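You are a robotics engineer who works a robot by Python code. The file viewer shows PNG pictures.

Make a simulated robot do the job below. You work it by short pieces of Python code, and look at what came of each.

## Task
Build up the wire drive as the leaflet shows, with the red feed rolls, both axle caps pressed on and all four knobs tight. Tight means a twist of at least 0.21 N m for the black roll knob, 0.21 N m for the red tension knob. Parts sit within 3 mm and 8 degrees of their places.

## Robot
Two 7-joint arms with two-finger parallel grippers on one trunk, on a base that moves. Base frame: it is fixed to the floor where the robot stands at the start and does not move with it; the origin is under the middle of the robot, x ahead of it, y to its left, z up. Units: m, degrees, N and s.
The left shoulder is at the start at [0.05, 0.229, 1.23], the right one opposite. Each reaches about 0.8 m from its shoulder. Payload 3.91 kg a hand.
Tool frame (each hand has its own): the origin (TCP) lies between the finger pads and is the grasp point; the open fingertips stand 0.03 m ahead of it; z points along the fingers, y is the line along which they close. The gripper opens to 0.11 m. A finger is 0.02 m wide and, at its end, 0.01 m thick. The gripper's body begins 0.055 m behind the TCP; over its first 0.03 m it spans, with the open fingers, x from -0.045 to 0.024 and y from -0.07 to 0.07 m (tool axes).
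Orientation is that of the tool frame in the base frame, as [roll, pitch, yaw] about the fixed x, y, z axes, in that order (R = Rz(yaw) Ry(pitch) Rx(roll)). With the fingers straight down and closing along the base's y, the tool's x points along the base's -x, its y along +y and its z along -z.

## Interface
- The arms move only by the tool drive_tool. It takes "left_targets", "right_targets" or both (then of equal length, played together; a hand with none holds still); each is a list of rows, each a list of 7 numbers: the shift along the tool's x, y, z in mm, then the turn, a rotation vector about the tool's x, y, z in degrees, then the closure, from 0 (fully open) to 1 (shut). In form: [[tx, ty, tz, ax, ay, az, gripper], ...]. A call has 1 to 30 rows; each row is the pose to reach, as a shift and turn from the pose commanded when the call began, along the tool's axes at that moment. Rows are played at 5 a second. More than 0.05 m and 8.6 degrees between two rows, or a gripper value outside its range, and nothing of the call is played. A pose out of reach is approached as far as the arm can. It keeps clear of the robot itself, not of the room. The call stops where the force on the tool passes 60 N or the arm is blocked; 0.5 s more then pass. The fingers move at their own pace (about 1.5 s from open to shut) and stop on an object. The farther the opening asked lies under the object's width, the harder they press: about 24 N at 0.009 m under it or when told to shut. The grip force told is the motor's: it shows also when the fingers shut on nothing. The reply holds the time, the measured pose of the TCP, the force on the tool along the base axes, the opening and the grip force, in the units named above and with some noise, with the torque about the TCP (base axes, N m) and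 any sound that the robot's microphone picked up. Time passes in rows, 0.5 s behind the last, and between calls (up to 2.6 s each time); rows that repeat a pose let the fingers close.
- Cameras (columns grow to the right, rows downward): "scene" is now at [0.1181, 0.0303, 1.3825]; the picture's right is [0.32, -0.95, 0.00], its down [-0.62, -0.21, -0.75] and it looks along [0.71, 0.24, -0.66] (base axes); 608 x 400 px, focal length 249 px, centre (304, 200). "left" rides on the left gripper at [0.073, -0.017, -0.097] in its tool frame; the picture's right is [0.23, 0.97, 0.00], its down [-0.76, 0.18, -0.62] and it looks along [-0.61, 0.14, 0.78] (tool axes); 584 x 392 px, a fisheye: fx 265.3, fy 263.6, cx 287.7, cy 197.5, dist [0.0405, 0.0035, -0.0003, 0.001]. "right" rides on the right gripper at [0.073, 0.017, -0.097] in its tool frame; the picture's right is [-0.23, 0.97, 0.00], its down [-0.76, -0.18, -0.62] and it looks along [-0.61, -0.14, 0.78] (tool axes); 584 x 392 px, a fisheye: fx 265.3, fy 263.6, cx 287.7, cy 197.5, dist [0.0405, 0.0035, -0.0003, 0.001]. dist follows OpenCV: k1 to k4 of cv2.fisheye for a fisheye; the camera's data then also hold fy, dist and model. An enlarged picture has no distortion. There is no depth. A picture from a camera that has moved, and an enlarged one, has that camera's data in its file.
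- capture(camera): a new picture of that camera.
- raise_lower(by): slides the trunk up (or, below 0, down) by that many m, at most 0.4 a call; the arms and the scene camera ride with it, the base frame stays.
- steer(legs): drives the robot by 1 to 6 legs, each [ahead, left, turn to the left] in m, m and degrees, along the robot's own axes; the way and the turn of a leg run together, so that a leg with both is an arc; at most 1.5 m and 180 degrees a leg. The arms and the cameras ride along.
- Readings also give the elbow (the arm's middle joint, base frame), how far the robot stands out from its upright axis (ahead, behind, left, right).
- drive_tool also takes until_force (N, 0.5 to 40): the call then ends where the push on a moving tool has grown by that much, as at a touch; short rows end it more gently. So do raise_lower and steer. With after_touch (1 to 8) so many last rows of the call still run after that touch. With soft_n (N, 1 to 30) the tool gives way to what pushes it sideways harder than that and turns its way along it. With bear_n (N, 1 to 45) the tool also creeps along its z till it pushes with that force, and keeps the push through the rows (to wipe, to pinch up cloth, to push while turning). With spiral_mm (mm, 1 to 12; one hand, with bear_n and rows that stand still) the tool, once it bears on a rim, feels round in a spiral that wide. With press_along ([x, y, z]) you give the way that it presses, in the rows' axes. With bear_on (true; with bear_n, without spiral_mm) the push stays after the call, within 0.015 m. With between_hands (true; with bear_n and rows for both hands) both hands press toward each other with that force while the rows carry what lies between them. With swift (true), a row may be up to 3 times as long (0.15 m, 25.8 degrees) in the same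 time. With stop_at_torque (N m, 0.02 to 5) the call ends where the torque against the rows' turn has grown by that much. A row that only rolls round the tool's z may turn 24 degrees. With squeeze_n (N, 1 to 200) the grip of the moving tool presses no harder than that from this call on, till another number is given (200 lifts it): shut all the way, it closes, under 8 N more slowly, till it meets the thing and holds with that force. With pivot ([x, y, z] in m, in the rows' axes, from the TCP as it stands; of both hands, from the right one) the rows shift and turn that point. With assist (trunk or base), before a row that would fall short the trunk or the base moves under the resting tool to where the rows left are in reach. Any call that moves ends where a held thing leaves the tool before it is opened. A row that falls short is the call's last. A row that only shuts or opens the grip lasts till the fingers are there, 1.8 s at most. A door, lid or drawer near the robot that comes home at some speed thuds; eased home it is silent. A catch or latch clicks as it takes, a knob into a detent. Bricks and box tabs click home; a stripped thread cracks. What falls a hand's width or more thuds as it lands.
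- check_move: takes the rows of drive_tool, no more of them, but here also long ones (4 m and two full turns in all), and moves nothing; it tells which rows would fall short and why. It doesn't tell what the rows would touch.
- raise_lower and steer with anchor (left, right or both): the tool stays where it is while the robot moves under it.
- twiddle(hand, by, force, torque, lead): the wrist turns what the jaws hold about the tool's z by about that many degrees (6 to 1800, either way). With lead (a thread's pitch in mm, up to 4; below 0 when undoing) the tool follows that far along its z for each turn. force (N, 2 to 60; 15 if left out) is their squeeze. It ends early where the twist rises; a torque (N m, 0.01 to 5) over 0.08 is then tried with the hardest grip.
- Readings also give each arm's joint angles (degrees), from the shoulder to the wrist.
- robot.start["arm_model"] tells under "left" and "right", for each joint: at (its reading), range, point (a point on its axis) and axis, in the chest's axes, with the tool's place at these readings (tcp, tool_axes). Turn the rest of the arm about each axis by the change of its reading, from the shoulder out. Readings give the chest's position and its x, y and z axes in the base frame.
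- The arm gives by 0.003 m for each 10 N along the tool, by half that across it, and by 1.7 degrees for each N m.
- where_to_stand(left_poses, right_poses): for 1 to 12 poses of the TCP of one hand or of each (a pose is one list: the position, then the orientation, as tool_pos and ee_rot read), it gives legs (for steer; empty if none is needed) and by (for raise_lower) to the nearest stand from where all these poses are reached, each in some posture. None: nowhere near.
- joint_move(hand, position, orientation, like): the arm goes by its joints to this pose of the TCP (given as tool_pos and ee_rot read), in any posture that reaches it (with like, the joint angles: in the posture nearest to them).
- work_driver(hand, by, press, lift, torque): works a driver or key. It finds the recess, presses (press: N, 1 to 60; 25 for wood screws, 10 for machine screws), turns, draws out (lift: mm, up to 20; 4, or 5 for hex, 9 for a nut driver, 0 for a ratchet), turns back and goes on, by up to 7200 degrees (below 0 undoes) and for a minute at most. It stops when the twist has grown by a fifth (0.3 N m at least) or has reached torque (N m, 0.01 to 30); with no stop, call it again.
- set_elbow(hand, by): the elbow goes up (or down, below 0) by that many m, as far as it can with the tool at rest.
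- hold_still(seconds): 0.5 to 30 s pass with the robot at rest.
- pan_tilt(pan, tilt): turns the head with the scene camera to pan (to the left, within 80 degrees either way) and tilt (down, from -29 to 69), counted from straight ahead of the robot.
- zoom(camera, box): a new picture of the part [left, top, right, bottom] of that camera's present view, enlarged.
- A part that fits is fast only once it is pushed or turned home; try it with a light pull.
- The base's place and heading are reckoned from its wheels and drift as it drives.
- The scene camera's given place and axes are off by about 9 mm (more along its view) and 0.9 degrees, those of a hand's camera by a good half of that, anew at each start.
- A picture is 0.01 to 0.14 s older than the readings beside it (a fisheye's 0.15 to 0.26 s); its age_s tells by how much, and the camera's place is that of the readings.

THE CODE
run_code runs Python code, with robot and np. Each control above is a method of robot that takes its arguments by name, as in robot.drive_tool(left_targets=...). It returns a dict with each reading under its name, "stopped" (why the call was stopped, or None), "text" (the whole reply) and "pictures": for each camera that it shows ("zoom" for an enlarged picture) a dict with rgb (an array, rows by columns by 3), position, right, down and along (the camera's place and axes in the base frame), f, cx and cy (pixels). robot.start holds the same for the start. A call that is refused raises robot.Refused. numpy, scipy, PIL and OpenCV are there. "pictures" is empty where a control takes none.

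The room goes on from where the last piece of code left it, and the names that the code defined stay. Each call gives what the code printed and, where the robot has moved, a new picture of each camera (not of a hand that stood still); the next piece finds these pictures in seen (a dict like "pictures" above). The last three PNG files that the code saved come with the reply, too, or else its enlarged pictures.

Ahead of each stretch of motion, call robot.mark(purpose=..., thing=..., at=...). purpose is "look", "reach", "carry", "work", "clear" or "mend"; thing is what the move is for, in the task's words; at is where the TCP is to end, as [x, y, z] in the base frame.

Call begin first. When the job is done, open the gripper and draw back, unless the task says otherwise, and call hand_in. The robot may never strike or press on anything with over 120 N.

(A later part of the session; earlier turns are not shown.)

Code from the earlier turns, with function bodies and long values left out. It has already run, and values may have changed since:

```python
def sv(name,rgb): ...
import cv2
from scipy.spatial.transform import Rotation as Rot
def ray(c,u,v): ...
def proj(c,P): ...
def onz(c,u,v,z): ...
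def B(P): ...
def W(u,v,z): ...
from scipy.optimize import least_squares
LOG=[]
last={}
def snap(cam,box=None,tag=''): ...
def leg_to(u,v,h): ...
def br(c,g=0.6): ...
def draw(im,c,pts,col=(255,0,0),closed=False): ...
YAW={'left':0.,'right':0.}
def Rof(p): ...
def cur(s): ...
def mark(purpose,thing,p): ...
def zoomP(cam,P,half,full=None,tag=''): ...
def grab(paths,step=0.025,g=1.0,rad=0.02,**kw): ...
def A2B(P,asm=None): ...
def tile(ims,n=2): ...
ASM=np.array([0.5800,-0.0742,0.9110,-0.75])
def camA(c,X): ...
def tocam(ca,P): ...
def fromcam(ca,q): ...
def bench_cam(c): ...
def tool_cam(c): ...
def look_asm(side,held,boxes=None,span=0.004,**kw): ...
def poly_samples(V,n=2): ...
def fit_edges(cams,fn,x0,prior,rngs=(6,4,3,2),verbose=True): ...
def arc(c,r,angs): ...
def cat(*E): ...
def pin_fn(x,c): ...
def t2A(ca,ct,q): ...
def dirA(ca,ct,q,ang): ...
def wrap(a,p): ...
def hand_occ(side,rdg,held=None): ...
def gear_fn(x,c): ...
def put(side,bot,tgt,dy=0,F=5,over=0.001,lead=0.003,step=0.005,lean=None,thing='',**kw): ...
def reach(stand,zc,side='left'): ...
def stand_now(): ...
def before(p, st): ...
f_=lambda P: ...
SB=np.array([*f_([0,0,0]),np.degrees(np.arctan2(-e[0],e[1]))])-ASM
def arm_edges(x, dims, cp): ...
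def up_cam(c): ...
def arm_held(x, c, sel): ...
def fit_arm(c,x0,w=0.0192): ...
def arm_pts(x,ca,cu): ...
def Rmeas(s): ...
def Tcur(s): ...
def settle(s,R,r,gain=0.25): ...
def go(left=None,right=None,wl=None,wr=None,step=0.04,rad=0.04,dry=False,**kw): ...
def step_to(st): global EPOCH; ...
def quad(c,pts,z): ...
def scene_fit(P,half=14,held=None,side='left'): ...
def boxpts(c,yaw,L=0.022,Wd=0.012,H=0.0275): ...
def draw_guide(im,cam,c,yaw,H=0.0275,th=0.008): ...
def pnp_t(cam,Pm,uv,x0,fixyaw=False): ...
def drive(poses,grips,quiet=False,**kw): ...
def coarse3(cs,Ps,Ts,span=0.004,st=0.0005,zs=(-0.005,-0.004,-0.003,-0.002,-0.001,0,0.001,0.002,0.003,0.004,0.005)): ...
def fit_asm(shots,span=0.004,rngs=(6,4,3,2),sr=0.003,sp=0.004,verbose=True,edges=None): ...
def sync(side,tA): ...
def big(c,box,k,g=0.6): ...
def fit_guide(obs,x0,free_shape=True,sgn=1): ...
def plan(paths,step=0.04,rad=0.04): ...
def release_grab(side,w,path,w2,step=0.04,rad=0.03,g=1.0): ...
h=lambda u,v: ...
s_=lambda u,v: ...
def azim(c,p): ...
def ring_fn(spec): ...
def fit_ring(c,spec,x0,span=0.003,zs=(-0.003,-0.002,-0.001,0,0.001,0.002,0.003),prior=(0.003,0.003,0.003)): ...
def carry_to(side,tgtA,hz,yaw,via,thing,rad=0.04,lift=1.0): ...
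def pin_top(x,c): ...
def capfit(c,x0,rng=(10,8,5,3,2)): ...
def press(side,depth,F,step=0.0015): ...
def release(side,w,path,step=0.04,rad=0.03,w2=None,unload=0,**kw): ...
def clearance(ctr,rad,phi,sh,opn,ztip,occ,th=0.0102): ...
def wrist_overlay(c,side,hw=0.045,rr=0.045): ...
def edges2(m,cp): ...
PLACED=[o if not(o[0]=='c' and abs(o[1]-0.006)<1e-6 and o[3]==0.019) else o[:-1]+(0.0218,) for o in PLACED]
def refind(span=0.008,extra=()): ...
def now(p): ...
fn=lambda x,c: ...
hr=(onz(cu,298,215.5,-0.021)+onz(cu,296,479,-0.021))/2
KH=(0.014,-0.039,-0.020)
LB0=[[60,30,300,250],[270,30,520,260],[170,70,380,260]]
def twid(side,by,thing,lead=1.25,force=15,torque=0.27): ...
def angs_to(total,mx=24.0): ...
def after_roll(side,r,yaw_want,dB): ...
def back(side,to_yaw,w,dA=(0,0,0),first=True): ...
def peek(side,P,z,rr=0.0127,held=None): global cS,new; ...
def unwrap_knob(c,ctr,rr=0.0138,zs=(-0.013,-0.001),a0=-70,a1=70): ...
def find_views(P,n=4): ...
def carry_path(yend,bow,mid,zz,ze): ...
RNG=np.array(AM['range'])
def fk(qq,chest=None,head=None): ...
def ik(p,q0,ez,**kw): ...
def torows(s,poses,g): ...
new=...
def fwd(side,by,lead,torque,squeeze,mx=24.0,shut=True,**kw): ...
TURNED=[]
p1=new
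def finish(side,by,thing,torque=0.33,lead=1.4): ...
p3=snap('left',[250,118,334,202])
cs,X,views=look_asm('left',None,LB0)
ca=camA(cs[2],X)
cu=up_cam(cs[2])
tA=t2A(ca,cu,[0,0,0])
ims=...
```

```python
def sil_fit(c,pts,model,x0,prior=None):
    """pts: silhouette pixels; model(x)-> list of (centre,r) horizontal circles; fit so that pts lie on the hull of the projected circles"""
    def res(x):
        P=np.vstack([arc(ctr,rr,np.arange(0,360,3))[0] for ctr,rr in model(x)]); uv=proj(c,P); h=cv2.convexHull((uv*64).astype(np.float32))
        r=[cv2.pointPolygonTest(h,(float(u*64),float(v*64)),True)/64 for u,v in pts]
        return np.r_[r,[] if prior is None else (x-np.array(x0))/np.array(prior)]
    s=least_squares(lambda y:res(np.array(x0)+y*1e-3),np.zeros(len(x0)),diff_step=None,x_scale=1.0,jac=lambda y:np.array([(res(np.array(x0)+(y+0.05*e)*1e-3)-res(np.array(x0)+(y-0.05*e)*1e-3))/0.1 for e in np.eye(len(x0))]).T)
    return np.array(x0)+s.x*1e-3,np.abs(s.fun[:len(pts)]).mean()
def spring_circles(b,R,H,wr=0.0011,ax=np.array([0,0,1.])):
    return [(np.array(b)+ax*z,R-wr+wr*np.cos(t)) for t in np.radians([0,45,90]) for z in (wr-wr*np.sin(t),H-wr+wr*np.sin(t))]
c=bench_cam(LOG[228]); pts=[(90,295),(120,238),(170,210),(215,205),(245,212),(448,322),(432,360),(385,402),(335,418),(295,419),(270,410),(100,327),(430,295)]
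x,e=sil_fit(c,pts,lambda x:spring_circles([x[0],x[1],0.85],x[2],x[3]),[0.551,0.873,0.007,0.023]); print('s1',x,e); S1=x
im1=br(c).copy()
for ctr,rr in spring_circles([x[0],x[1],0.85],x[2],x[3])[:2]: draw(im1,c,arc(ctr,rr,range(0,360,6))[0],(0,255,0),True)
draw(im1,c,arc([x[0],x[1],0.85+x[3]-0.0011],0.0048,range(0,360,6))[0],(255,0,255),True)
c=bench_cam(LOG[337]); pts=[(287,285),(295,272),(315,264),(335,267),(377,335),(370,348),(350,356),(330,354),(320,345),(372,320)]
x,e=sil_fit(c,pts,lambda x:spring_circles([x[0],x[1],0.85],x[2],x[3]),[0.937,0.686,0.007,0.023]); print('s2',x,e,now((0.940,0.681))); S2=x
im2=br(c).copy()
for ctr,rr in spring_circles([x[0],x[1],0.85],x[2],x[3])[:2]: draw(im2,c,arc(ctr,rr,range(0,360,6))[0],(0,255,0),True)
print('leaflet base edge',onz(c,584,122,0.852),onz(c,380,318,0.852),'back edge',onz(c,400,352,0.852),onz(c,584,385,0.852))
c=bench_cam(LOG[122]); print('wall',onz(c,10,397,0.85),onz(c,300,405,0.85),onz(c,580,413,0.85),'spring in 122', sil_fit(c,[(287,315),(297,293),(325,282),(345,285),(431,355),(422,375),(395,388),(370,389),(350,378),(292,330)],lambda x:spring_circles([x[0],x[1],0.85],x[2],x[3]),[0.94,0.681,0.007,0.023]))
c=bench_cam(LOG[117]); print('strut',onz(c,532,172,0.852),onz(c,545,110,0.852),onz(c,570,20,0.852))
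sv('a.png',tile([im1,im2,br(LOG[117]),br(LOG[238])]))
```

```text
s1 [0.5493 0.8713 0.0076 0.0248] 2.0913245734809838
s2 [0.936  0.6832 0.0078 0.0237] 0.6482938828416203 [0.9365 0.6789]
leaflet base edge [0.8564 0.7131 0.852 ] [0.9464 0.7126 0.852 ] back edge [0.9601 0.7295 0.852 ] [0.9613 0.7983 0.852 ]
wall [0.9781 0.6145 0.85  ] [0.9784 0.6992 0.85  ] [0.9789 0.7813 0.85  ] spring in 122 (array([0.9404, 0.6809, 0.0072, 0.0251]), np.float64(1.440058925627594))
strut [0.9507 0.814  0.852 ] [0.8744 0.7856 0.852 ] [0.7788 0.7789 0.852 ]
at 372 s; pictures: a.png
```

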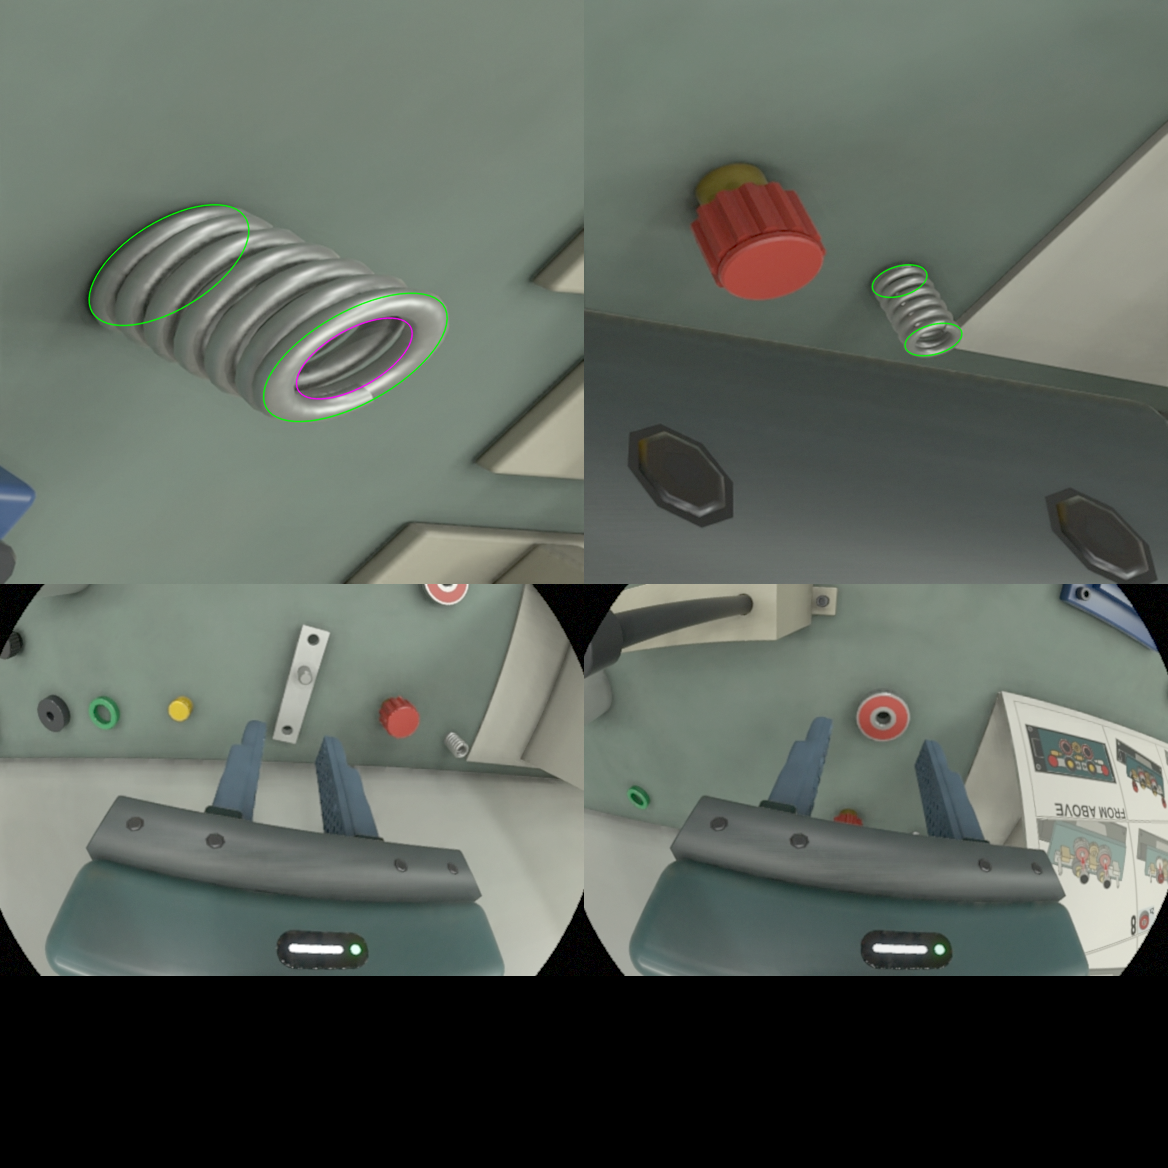

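```python
def onv(c,u,v,vv):
    o,d=ray(c,u,v); return o+d*(vv-o[1])/d[1]
c=bench_cam(LOG[238]); print(c['position'],[onv(c,u,v,0.711).round(3) for u,v in ((418,109),(428,180),(440,240))])
V=[v for v in find_views(W(0.9,0.711,1.12)) if v[2]=='scene' or True]
for v in V[:12]: print(v)
ims=[]
for v in V[:4]:
    c=LOG[v[1]]; cb=bench_cam(c); im=br(c).copy()
    for ut,col in ((0.87,(255,0,0)),(0.92,(0,255,0))): draw(im,cb,np.linspace([0.76,0.711,0.85],[ut,0.711,1.135],12),col)
    cv2.putText(im,str(v[1]),(5,20),0,0.7,(255,255,0),2); ims.append(im)
sv('a.png',tile(ims,2))
```

```text
[0.7241 0.6185 1.0326] [array([0.77 , 0.711, 0.867]), array([0.8  , 0.711, 0.91 ]), array([0.816, 0.711, 0.945])]
(np.float64(1887.8628670913865), 31, 'left', 1, array([ 82., 513.]))
(np.float64(728.7628805967832), 107, 'left', 2, array([144., 339.]))
(np.float64(718.4765724276931), 16, 'left', 1, array([474., 340.]))
(np.float64(615.5662454308882), 29, 'left', 1, array([306., 257.]))
(np.float64(234.05165467831446), 6, 'scene', 0, array([327., 134.]))
at 372 s; pictures: a.png
```

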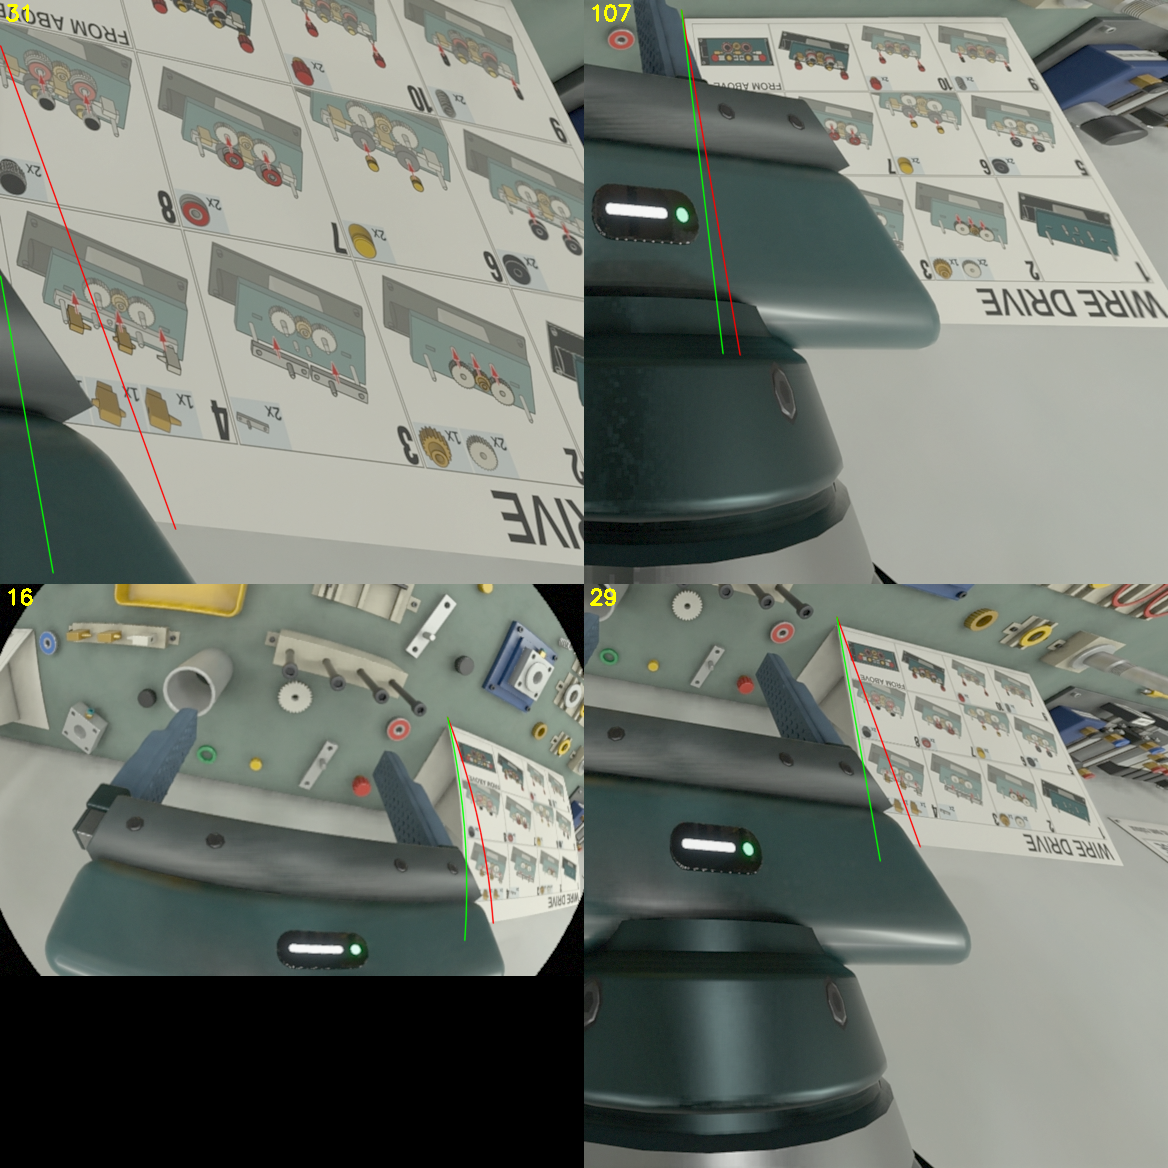

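```python
s1=now((0.5493,0.8713)); print(s1); q=cur('left'); print(q)
HS=0.0245
for y in (-60,-20):
  for bow in ((0.74,0.52,0.70,0.72),(0.72,0.50,0.66,0.75)):
    f=lambda k:q[3]+(y-q[3])*k
    path=[(q[0],q[1],1.03,f(0.03)),(0.66,0.20,1.055,f(0.35)),(bow[0],bow[1],1.06,f(0.65)),(bow[2],bow[3],1.04,f(0.85)),(s1[0]+0.015,s1[1]-0.01,0.975,y),(s1[0],s1[1],0.925,y)]
    print(y,bow,end=' '); go(left=path+[(s1[0],s1[1],0.85+HS+0.0175,y)],wl=0.032,dry=True,step=0.048)
x=np.array([67,140,-114,99,106,-50,-58.])
for ez in (1.33,1.30,1.27,1.24,1.2):
    x,e,el=ik([s1[0],s1[1],0.892,-40,0,0],x,ez); print(round(ez,2),np.round(x).astype(int),round(e,2),el.round(2),'OUT' if ((x<RNG[:,0])|(x>RNG[:,1])).any() else '')
```

```text
[0.5469 0.8715]
[   0.5785   -0.038     0.9739 -158.       -0.2782   -0.1124]
-60 (0.74, 0.52, 0.7, 0.72) 27 rows: left hand would fall short: row 21, 22, 23, 24, 25, 26, 27 (row 21: joint 2, 6 at its end (1 is at the shoulder); short by 0.046 m and 3.0 degrees; another posture of the arm reaches the last pose; with assist the robot looks for a place from which the rows are in reach)
-60 (0.72, 0.5, 0.66, 0.75) 26 rows: left hand would fall short: row 18, 19, 20, 21, 22, 23, 24, 25, 26 (row 18: joint 2, 6 at its end (1 is at the shoulder); short by 0.012 m and 1.0 degrees; another posture of the arm reaches the last pose; with assist the robot looks for a place from which the rows are in reach)
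-20 (0.74, 0.52, 0.7, 0.72) 27 rows: left hand would fall short: row 21, 22, 23, 24, 25, 26, 27 (row 21: joint 2, 6 at its end (1 is at the shoulder); short by 0.045 m and 5.0 degrees; another posture of the arm reaches the last pose; with assist the robot looks for a place from which the rows are in reach)
-20 (0.72, 0.5, 0.66, 0.75) 27 rows: left hand would fall short: row 19, 20, 21, 22, 23, 24, 25, 26, 27 (row 19: joint 2, 6 at its end (1 is at the shoulder); short by 0.02 m and 2.0 degrees; another posture of the arm reaches the last pose; with assist the robot looks for a place from which the rows are in reach)
1.33 [  55  131 -152   70  180  -41 -113] 11.0 [0.48 0.66 1.29] OUT
1.3 [  56  131 -153   68  180  -43 -113] 3.29 [0.48 0.66 1.29] OUT
1.27 [  48  116 -169   68  217  -48 -134] 0.0 [0.55 0.64 1.27] OUT
1.24 [  46  106 -184   68  239  -56 -143] 0.0 [0.59 0.62 1.24] OUT
1.2 [  66   96 -219   68  256  -66 -147] 0.0 [0.61 0.6  1.2 ] OUT
at 372 s; pictures: scene
```

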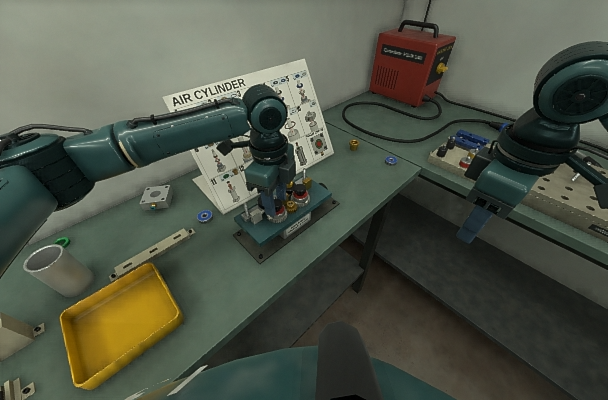

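```python
def chest_of(st,z=1.19):
    # st=(u,v,heading_rel)
    p=W(st[0],st[1],z); return dict(chest=p,head=st[2]+13.7)
print(chest_of(stand_now()),last['chest position'],last['robot x, y, heading'])
rs=np.random.RandomState(0)
def best_ik(p,seeds,free7=True,**kw):
    best=None
    for q0 in seeds:
        def f(x):
            pos,ax,pts=fk(x,**kw); mid=RNG.mean(1); half=(RNG[:,1]-RNG[:,0])/2; m=(half-np.abs(x-mid))[:6]
            return np.r_[(pos-W(*p[:3]))*1000,np.degrees(Rot.from_matrix(ax.T@Rof(p)).as_rotvec())*3,0.3*np.exp(-np.clip(m,-20,99)/8)]
        s=least_squares(f,q0); x=s.x; m=np.minimum(x-RNG[:,0],RNG[:,1]-x)[:6].min(); e=np.abs(s.fun[:6]).max()
        if best is None or (e<0.7,m)>(best[1]<0.7,best[2]): best=(x,e,m,B(fk(x,**kw)[2][3]))
    return best
SEEDS=[np.array(a,float) for a in ([67,140,-114,99,106,-50,-58],[80,30,-80,90,80,-97,50],[24,127,-34,126,116,-68,64],[80,100,-80,60,90,-90,0])]
TG={'s1':[s1[0],s1[1],0.892,-30,0,0],'s1h':[s1[0],s1[1],0.96,-30,0,0],'rk2':[*now((0.917,0.611)),0.90,0,0,0],'rk1':[*now((0.522,0.466)),0.90,-20,0,0],'oL':[*A2B([0.046,0.088,0.07]),-60,0,0],'oR':[*A2B([0.046,-0.088,0.07]),-60,0,0]}
for st in (tuple(stand_now()),(0.185,0.274,-40),(0.185,0.25,-35)):
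    print(st)
    for k,p in TG.items():
        x,e,m,el=best_ik(p,SEEDS,**chest_of(st)); print('  ',k,np.round(x).astype(int),'err',round(e,1),'margin',round(m),el.round(2))
```

```text
{'chest': array([0.1149, 0.3099, 1.19  ]), 'head': np.float64(-38.599999999999994)} [0.1147 0.3123 1.1959] [  0.1149   0.3099 -38.6   ]
(np.float64(0.18502713535346477), np.float64(0.27387036930433095), np.float64(-52.3))
   s1 [  66  142 -140   67  147  -48  -85] err 0.0 margin 5 [0.42 0.67 1.27]
   s1h [  54  144 -135   71  156  -52  -89] err 0.0 margin 3 [0.43 0.65 1.32]
   rk2 [ 61  96 -96  47 118 -68  -3] err 0.0 margin 45 [0.63 0.58 1.2 ]
   rk1 [-16 131 -81 153 -21 -25 148] err 0.0 margin -9 [0.63 0.48 1.37]
   oL [ 101   41 -108  100   97  -78   49] err 0.0 margin 37 [0.7  0.3  1.23]
   oR [  94    5 -105   44  104  -82   30] err 0.0 margin 28 [0.59 0.14 1.21]
(0.185, 0.274, -40)
   s1 [  55  131 -125   78  142  -43  -75] err 0.0 margin 16 [0.4  0.71 1.29]
   s1h [  44  137 -117   81  148  -48  -78] err 0.0 margin 10 [0.4  0.69 1.34]
   rk2 [ 76  79 -98  42 104 -74   1] err 0.0 margin 40 [0.62 0.6  1.17]
   rk1 [ -8 127 -58 152  38 -30  95] err 0.0 margin -8 [0.56 0.59 1.36]
   oL [ 100   22 -107   86  100  -77   41] err 0.0 margin 38 [0.66 0.31 1.23]
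   oR [ 89 -23 -97   8  96 -85  11] err 9.2 margin 0 [0.49 0.13 1.18]
(0.185, 0.25, -35)
   s1 [  56  126 -120   74  137  -47  -73] err 0.0 margin 21 [0.39 0.71 1.28]
   s1h [  45  132 -110   77  142  -52  -75] err 0.0 margin 15 [0.38 0.69 1.32]
   rk2 [  78   69 -100   30  106  -76   -5] err 0.0 margin 28 [0.62 0.57 1.16]
   rk1 [  1 123 -59 150  53 -34  76] err 0.0 margin -6 [0.52 0.63 1.35]
   oL [ 100   19 -107   86  101  -77   39] err 0.0 margin 38 [0.65 0.31 1.24]
   oR [ 88 -27 -91   8  90 -86  10] err 8.1 margin -4 [0.49 0.13 1.18]
at 372 s; pictures: none, as the robot has not moved
```

```python
def lean_pose(G,psi,lam,d=0.0225):
    c,s=np.cos(np.radians(psi)),np.sin(np.radians(psi)); f=np.array([np.sin(np.radians(lam))*c,np.sin(np.radians(lam))*s,-np.cos(np.radians(lam))])
    return np.array([*(np.array(G)-d*f),psi,lam*c,lam*s])
TG2={'s1':TG['s1'],'s1h':TG['s1h'],'s2':lean_pose([0.936,0.682,0.871],45,35),'rk2':TG['rk2'],'oL':TG['oL'],'oRlean':lean_pose(A2B([0.046,-0.088,0.033]),-35,35),'oRlean0':lean_pose(A2B([0.046,-0.088,0.033]),0,35)}
for st in ((0.185,0.274,-36),(0.185,0.26,-38)):
    print(st)
    for k,p in TG2.items():
        x,e,m,el=best_ik(p,SEEDS,**chest_of(st)); print('  ',k,np.round(x).astype(int),'err',round(e,1),'margin',round(m),el.round(2))
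print(leg_to(0.185,0.274,-36))
```

```text
(0.185, 0.274, -36)
   s1 [  51  128 -119   81  139  -43  -71] err 0.0 margin 19 [0.39 0.72 1.29]
   s1h [  41  134 -110   84  144  -48  -74] err 0.0 margin 13 [0.39 0.7  1.34]
   s2 [ 52  83 -76  65  59 -54  79] err 0.0 margin 61 [0.58 0.65 1.16]
   rk2 [  79   71 -100   38  104  -75    1] err 0.0 margin 36 [0.62 0.59 1.16]
   oL [  99   16 -107   81  101  -77   38] err 0.0 margin 38 [0.64 0.31 1.23]
   oRlean [ 81  -8 -90  59  48 -75  74] err 0.0 margin 15 [0.57 0.2  1.14]
   oRlean0 [ 81 -35 -90  13  49 -81  88] err 0.5 margin -12 [0.44 0.13 1.15]
(0.185, 0.26, -38)
   s1 [  56  129 -123   75  140  -45  -75] err 0.0 margin 18 [0.4  0.7  1.28]
   s1h [  45  135 -114   79  145  -50  -77] err 0.0 margin 12 [0.39 0.69 1.33]
   s2 [ 11  85 -33  64  59 -54  76] err 0.0 margin 61 [0.57 0.64 1.16]
   rk2 [ 77  75 -99  37 105 -75  -2] err 0.0 margin 35 [0.62 0.58 1.16]
   oL [ 100   21 -107   87  100  -77   41] err 0.0 margin 38 [0.65 0.31 1.24]
   oRlean [ 81  -2 -91  68  48 -77  78] err 0.0 margin 21 [0.59 0.2  1.14]
   oRlean0 [ 81 -21 -90  37  48 -90  98] err 0.0 margin 2 [0.51 0.14 1.15]
[-0.00011013401019535984, 7.436212729575907e-05, 16.3]
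at 372 s; pictures: none, as the robot has not moved
```

```python
q=cur('left')
path=[(q[0],q[1],1.03,q[3]+4),(0.66,0.14,1.06,-110),(0.74,0.30,1.065,-80)]
if go(left=path,dry=True,step=0.048):
    mark("reach","spring",(s1[0],s1[1],0.925)); r=go(left=path,step=0.048)
    r=step_to((0.185,0.262,-38))
    for k in range(2):
        new,v=refind(); ASM[:2]=(new-SB)[:2]; ASM[3]=(new-SB)[3]
    print(ASM); sv('a.png',v)
```

```text
14 rows: every row is in reach
t 375.0 stopped None base [0.1149, 0.3099, -38.6] chest 1.1947
  left [  0.7407   0.2999   1.0648 -80.075    0.0332  -0.045 ] F [ 0.0972 -0.0237  0.1   ] T [0.01, 0.03, 0.0] w 0.0413 0.1 q [75, 97, -65, 116, 96, -98, -8] elb [0.63 0.58 1.21]
  >> left joints allow a turn about the tool's z of: [160.0, -180.0]
t 376.4 stopped None base [0.1151, 0.2988, -24.2] chest 1.1942
  left [  0.7181   0.4246   1.0651 -65.7311   0.0986  -0.0517] F [-0.7013 -0.3437 -0.8   ] T [0.01, -0.02, 0.0] w 0.0413 0.1 q [75, 97, -65, 116, 96, -98, -8] elb [0.55 0.67 1.21]
  right [ 0.3642 -0.1533  1.0594 11.5594 -0.0696 -0.0732] F [ 0.2465 -0.6777 -0.4   ] T [0.02, 0.03, -0.02] w 0.0436 0.1 q [88, 54, -77, 117, 94, -101, 13] elb [ 0.09 -0.26  1.19]
stand [  0.1826   0.263  -37.9   ]
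plate fit scene [-2.07 -1.06  1.14] [ 0.03 -0.21  0.06] sd [0.69 0.7  0.96] good 198 of 230
drive [ 0.5723 -0.0732  0.91   -1.2744] was [ 0.572  -0.0737  0.912  -1.2149]
plate fit scene [-1.6  -0.66  0.93] [ 0.01 -0.22  0.12] sd [0.7  0.71 0.98] good 196 of 230
drive [ 0.5722 -0.0731  0.91   -1.2701] was [ 0.5728 -0.0731  0.912  -1.1493]
[ 0.5728 -0.0731  0.912  -1.1449]
at 376 s; pictures: scene, right, left, a.png
```

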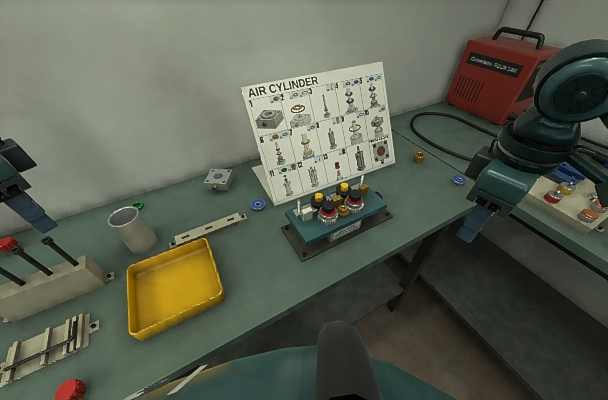

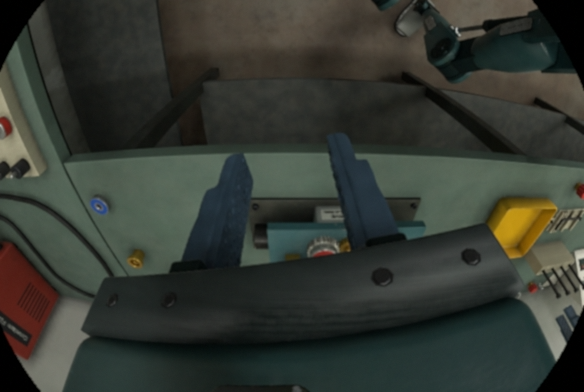

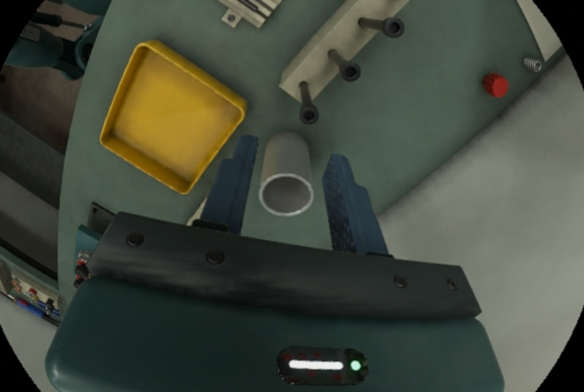

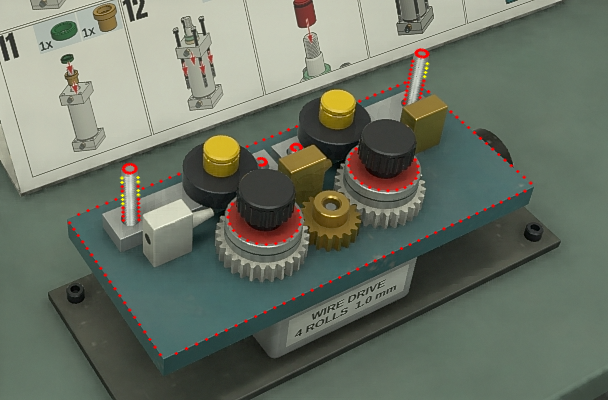

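```python
s1=now((0.5493,0.8713)); q=cur('left'); print(s1)
cands={}
for y in (-30,):
  for nm,mid in (('a',[(0.72,0.60,1.055),(0.66,0.77,1.0)]),('b',[(0.74,0.61,1.055),(0.69,0.80,0.99)]),('c',[(0.72,0.60,1.05),(0.68,0.72,0.97)])):
    path=[(*mid[0],-55),(*mid[1],-40),(s1[0]+0.015,s1[1]-0.005,0.965,y),(s1[0],s1[1],0.925,y)]
    print(y,nm,end=' '); cands[nm]=path; go(left=path+[(s1[0],s1[1],0.85+HS+0.0175,y)],wl=0.032,dry=True,step=0.045)
```

```text
[0.5465 0.872 ]
-30 a 16 rows: every row is in reach
-30 b 17 rows: every row is in reach
-30 c 16 rows: every row is in reach
at 376 s; pictures: scene
```

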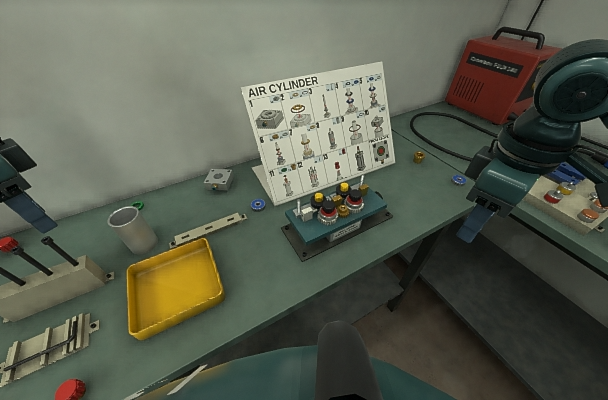

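```python
path=cands['a']; mark("reach","spring",path[-1]); r=go(left=path,wl=0.032,step=0.045)
full=snap('left'); c=zoomP('left',W(s1[0],s1[1],0.862),36,full); cb=bench_cam(c)
im=br(c,0.6).copy()
for ctr,rr in spring_circles([s1[0],s1[1],0.85],0.0075,HS)[:2]: draw(im,cb,arc(ctr,rr,range(0,360,6))[0],(0,255,0),True)
sv('a.png',im)
```

```text
t 379.8 stopped None base [0.1151, 0.2989, -24.2] chest 1.1911
  left [  0.5469   0.8724   0.9245 -30.1251   0.0395  -0.081 ] F [0.218  0.0498 0.7   ] T [0.01, 0.01, -0.03] w 0.0316 0.1 q [86, 143, -106, 77, 98, -72, -60] elb [0.31 0.72 1.2 ]
  >> left joints allow a turn about the tool's z of: [110.0, -260.0]
at 380 s; pictures: scene, left, a.png
```

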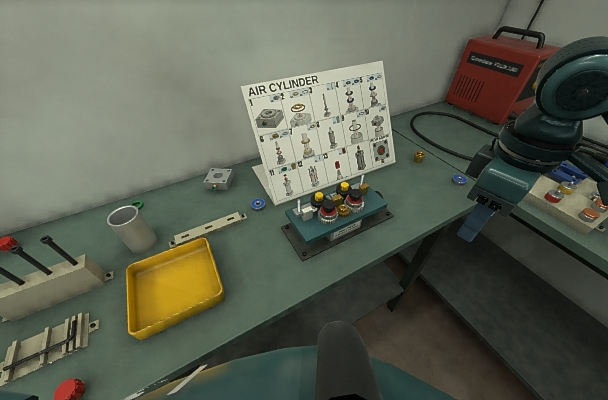

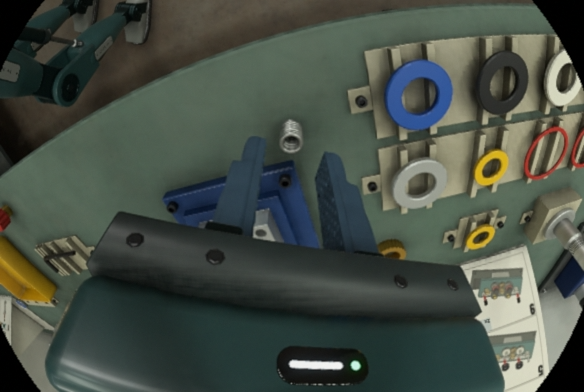

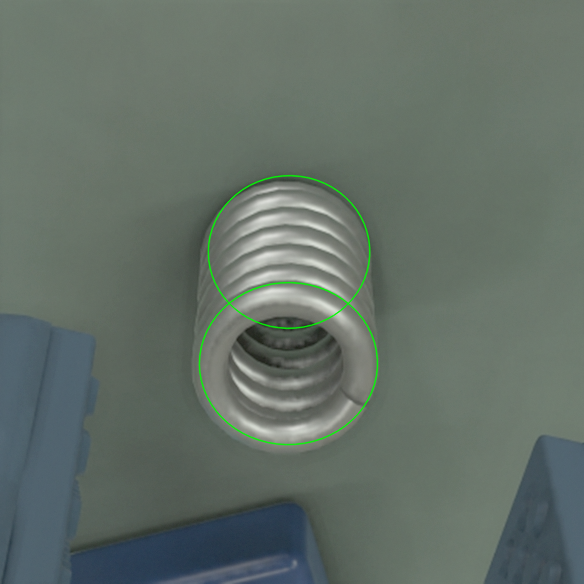

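```python
pts=[(288,178),(240,196),(335,196),(199,260),(372,250),(192,360),(379,360),(225,432),(285,453),(345,432)]
x,e=sil_fit(cb,pts,lambda x:spring_circles([x[0],x[1],0.85],x[2],x[3],0.0013),[s1[0],s1[1],0.0078,0.0245]); print(x,e)
g=(x[0],x[1],0.892,-30)
if go(left=[(g[0],g[1],0.91,-30),g],dry=True):
    mark("reach","spring",g); r=grab({'left':[(g[0],g[1],0.91,-30),g]},squeeze_n=14)
    hs1=snap('left',[250,110,334,194]); sv('a.png',br(hs1))
    q=cur('left'); T=A2B([0.046,0.088,0.0462+0.008+0.042])
    for yend in (-10,-30):
        f=lambda k:q[3]+(yend-q[3])*k
        path=[(q[0],q[1],0.94,f(0)),(q[0]+0.02,q[1]-0.008,0.975,f(0.02)),(0.66,0.77,1.02,f(0.1)),(0.72,0.60,1.065,f(0.25)),(0.73,0.42,1.065,f(0.45)),(0.67,0.2,1.055,f(0.75)),(T[0],T[1],1.04,f(0.97)),(*T,yend)]
        go(left=path+[(T[0],T[1],T[2]-0.045,yend)],dry=True,step=0.048)
```

```text
[0.5474 0.8716 0.008  0.0234] 0.8999742176358672
4 rows: every row is in reach
t 382.0 stopped None base [0.1151, 0.2989, -24.2] chest 1.1889
  left [  0.5476   0.8715   0.8917 -29.9999  -0.0683  -0.0183] F [ 0.7724  0.6351 -0.5   ] T [-0.01, 0.02, 0.0] w 0.0151 13.6 q [90, 142, -111, 76, 95, -70, -59] elb [0.31 0.72 1.18]
  >> left joints allow a turn about the tool's z of: [110.0, -230.0]
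26 rows: every row is in reach
26 rows: every row is in reach
at 382 s; pictures: scene, left, a.png
```

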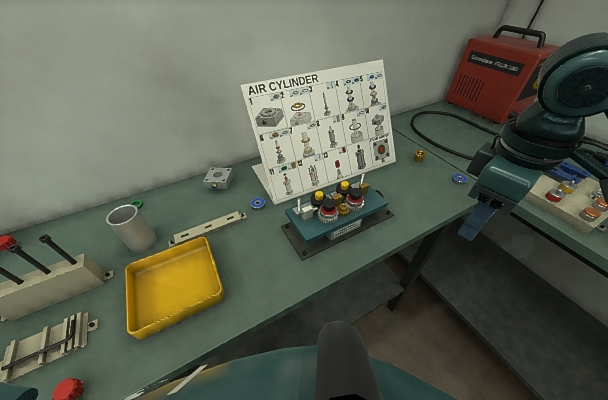

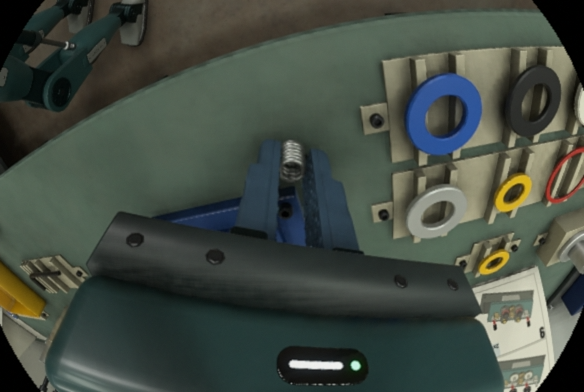

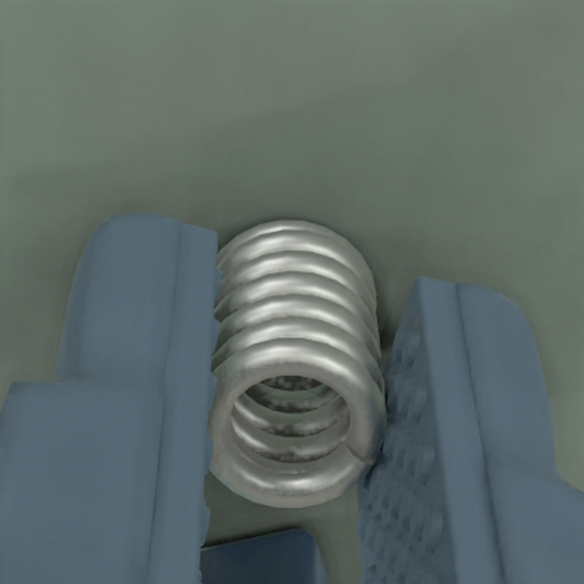

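```python
u1=up_cam(hs1)
pts=[(290,220),(250,230),(335,233),(368,268),(385,400),(383,435),(362,482),(296,506),(240,490),(212,445),(217,255)]
for zb in (-0.040,-0.042,-0.044):
    x,e=sil_fit(u1,pts,lambda x:spring_circles([x[0],x[1],zb],x[2],x[3],0.0013),[0,0,0.008,0.024]); print(zb,x,e)
yend=15; f=lambda k:q[3]+(yend-q[3])*k
path=[(q[0],q[1],0.94,f(0)),(q[0]+0.02,q[1]-0.008,0.975,f(0.02)),(0.66,0.77,1.02,f(0.1)),(0.72,0.60,1.065,f(0.25)),(0.73,0.42,1.065,f(0.45)),(0.67,0.2,1.055,f(0.75)),(T[0],T[1],1.04,f(0.97)),(*T,yend)]
SH=(0.008,-0.042,-0.018)
if go(left=path+[(T[0],T[1],T[2]-0.045,yend)],dry=True,step=0.048):
    mark("carry","spring",path[-1]); r=go(left=path,step=0.048)
    cs,X,views=look_asm('left',SH,LB0); ca=camA(cs[2],X); cu=up_cam(cs[2]); tA=t2A(ca,cu,[0,0,0]); print('tool',tA)
    hs2=snap('left',[250,110,334,194]); cS,vs=scene_fit([0.046,0.088,0.05],half=12,held=SH)
    sv('a.png',tile([br(hs2),br(cS),views[0],views[2]]))
```

```text
-0.04 [0.0011 0.0001 0.0073 0.0251] 2.1529231586577335
-0.042 [-0.     -0.0002  0.0074  0.0255] 2.1517204006069424
-0.044 [-0.0011 -0.0005  0.0075  0.0258] 2.1510718482775832
26 rows: every row is in reach
t 387.5 stopped None base [0.1151, 0.2989, -24.2] chest 1.1903
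  left [ 0.6205  0.0142  1.0083 15.025  -0.013   0.0483] F [-0.1943  0.0474 -0.6   ] T [-0.02, 0.0, 0.0] w 0.015 12.8 q [83, 22, -79, 86, 83, -98, 116] elb [0.66 0.31 1.16]
  >> left joints allow a turn about the tool's z of: [280.0, -60.0]
plate fit left [-1.17  0.4   0.99] [-0.03  0.09 -0.03] sd [0.33 0.22 0.13] good 212 of 259
tool [0.0446 0.0886 0.0972]
plate fit scene [-3.15 -0.47  0.3 ] [ 0.04 -0.42  0.08] sd [0.54 0.64 0.75] good 214 of 249
at 387 s; pictures: scene, left, a.png
```

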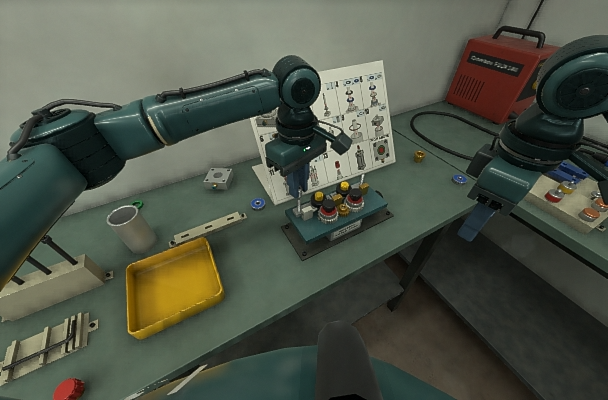

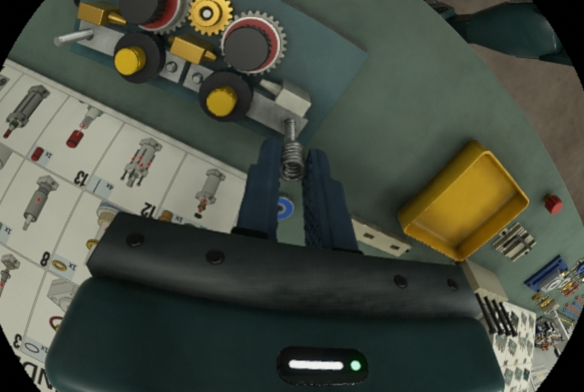

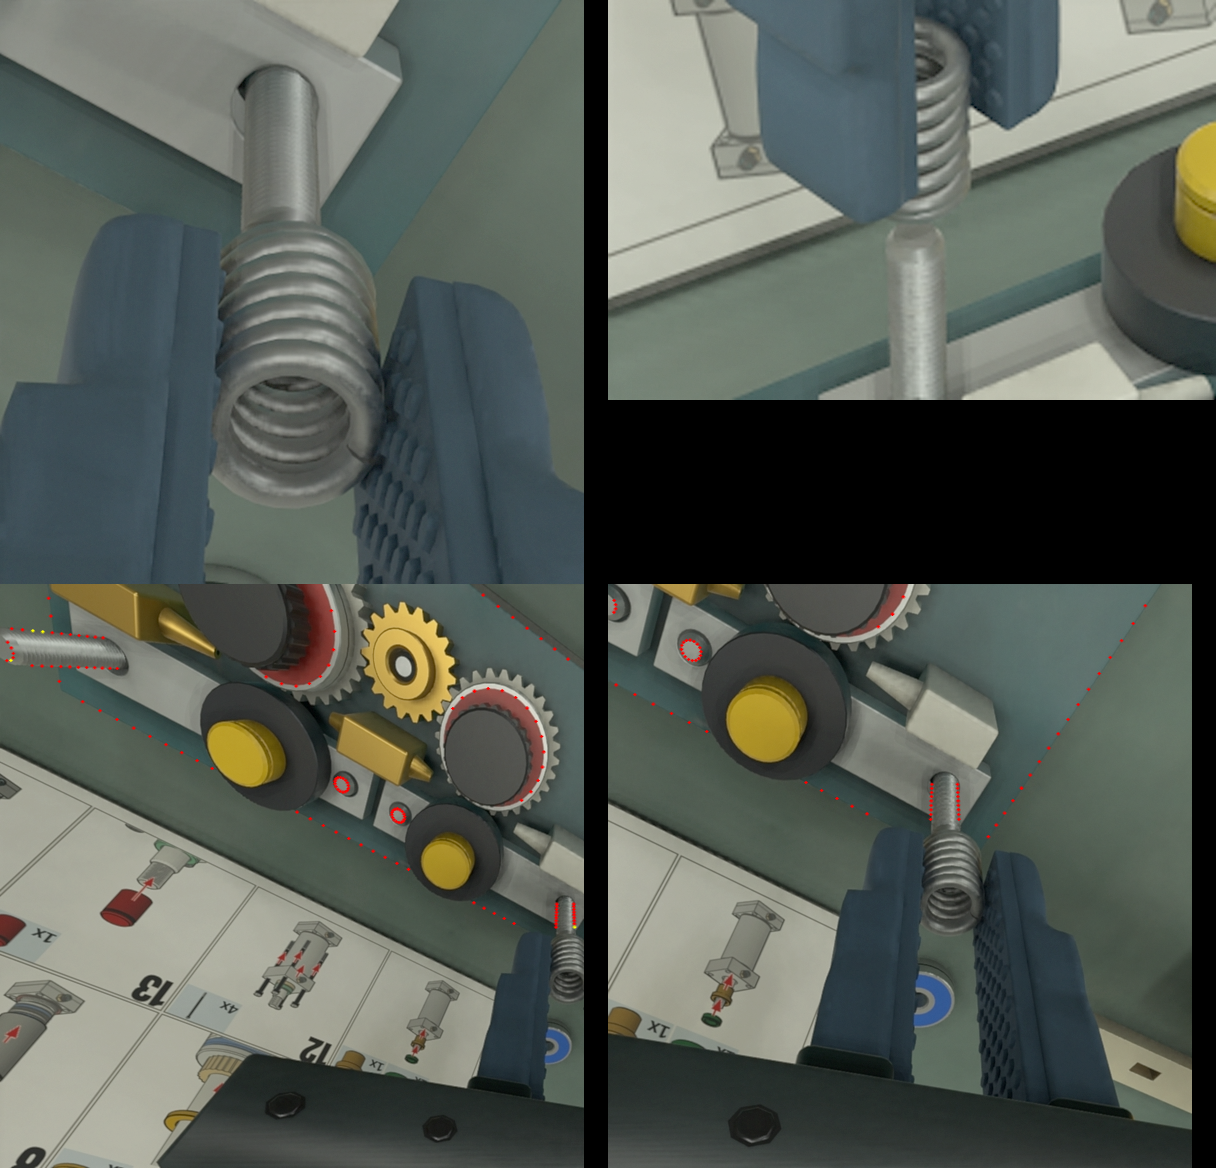

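```python
def sil_multi(obs,model,x0,prior):
    x0=np.array(x0,float)
    def res(y):
        x=x0+y*1e-3; P=np.vstack([arc(ctr,rr,np.arange(0,360,3))[0] for ctr,rr in model(x)]); out=[]
        for c,pts in obs:
            uv=proj(c,P); h=cv2.convexHull((uv*64).astype(np.float32)); sc=np.linalg.norm(P.mean(0)-c['position'])/c['f']*1000
            out+=[cv2.pointPolygonTest(h,(float(u*64),float(v*64)),True)/64*sc/0.2 for u,v in pts]
        return np.r_[out,y*1e-3/np.array(prior)]
    n=len(x0); s=least_squares(res,np.zeros(n),jac=lambda y:np.array([(res(y+0.05*e)-res(y-0.05*e))/0.1 for e in np.eye(n)]).T,loss='soft_l1')
    return x0+s.x*1e-3,np.abs(s.fun[:-n]).mean()*0.2
def stud_draw(im,c,P,top=0.0462,z0=0.012):
    P=np.array([P[0],P[1],0.]); d=c['position']-P; t=np.array([-d[1],d[0],0])/np.hypot(*d[:2])*0.004
    for sg in (-1,1): draw(im,c,[P+sg*t+[0,0,z0],P+sg*t+[0,0,top-0.001]],(255,255,0))
    draw(im,c,arc(P+[0,0,top],0.003,range(0,360,15))[0],(255,255,0),True)
ch=camA(hs2,X)
ph=[(290,222),(250,231),(335,234),(368,268),(385,400),(383,435),(362,482),(296,506),(240,490),(214,445)]
ps=[(363,170),(360,75),(314,18),(300,222),(330,217),(355,197),(345,32)]
x,e=sil_multi([(ch,ph),(cS,ps)],lambda x:spring_circles(x[:3],x[3],x[4],0.0013),[0.0446,0.0886,0.055,0.0078,0.0245],[0.005,0.005,0.005,0.0005,0.001]); print(x,e,'in tool',fromcam(up_cam(hs2),tocam(ch,x[:3])))
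ims=[]
for c in (ch,cS):
    im=br(c).copy(); stud_draw(im,c,(0.046,0.088))
    for ctr,rr in spring_circles(x[:3],x[3],x[4],0.0013)[:2]: draw(im,c,arc(ctr,rr,range(0,360,6))[0],(0,255,0),True)
    ims.append(im)
sv('a.png',tile(ims)); bot=x[:3].copy()
```

```text
[0.0443 0.0888 0.0566 0.0074 0.0242] 0.13717181236105375 in tool [ 0.0002 -0.0002 -0.0406]
at 387 s; pictures: a.png
```

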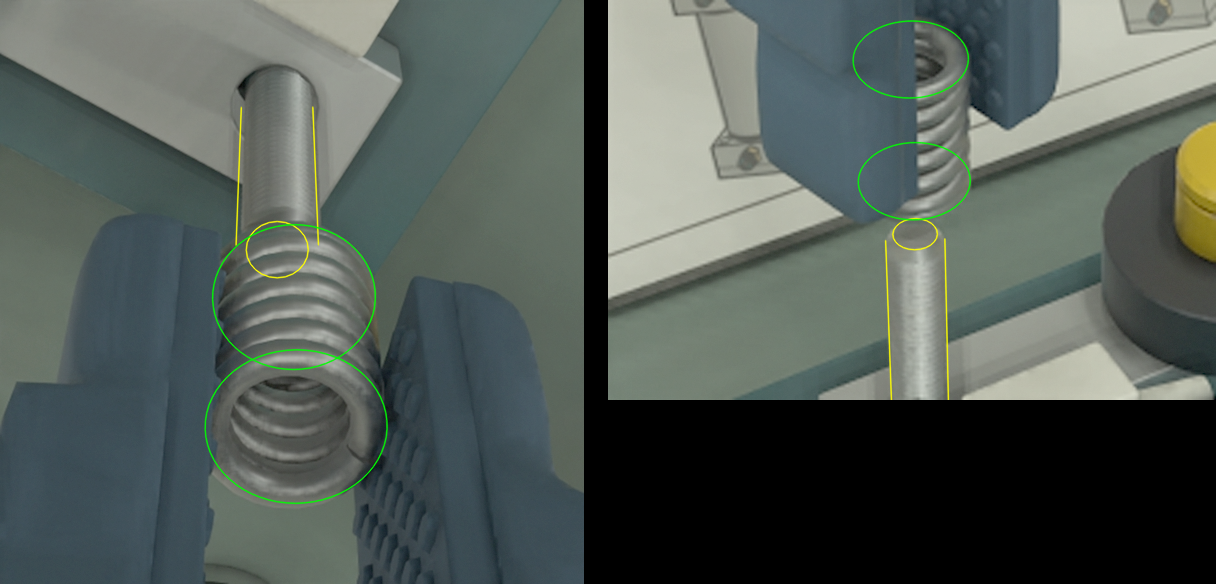

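```python
sync('left',tA)
r=put('left',bot,np.array([0.0459,0.0884,0.010]),dy=0,F=3,over=0.001,lead=0.004,step=0.005,thing='spring')
cs,X,views=look_asm('left',SH,LB0); ca=camA(cs[2],X); cu=up_cam(cs[2]); tA=t2A(ca,cu,[0,0,0]); print('tool',tA,'bottom',tA[2]-0.0406)
hs2=snap('left',[250,110,334,194]); cS,vs=scene_fit([0.046,0.088,0.025],half=12,held=SH)
sv('a.png',tile([br(hs2),br(cS)]))
```

```text
t 390.2 stopped stopped in row 11 (left hand): the force on the tool changed by as much as was asked; the commanded pose now lies on the row's line, as far along as the tool got base [0.1151, 0.2989, -24.2] chest 1.1903
  left [ 0.6218  0.0131  0.9692 15.0437 -0.0469  0.078 ] F [-0.6066  0.0449  0.3   ] T [0.0, 0.0, -0.01] w 0.0148 13.2 q [79, 22, -81, 85, 80, -94, 115] elb [0.65 0.31 1.14]
  >> left joints allow a turn about the tool's z of: [280.0, -60.0]
  >> stopped in row 11 (left hand): the force on the tool changed by as much as was asked; the commanded pose now lies on the row's line, as far along as the tool got
  down 40.0 mm; the seat is at 46.6
plate fit left [-0.6   0.62  0.52] [ 0.05 -0.01 -0.1 ] sd [0.26 0.27 0.1 ] good 171 of 194
tool [0.0468 0.0878 0.0578] bottom 0.017159893549646796
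plate fit scene [-1.65 -0.44  1.7 ] [ 0.04 -0.17  0.11] sd [0.81 0.8  1.17] good 165 of 187
at 390 s; pictures: scene, left, a.png
```

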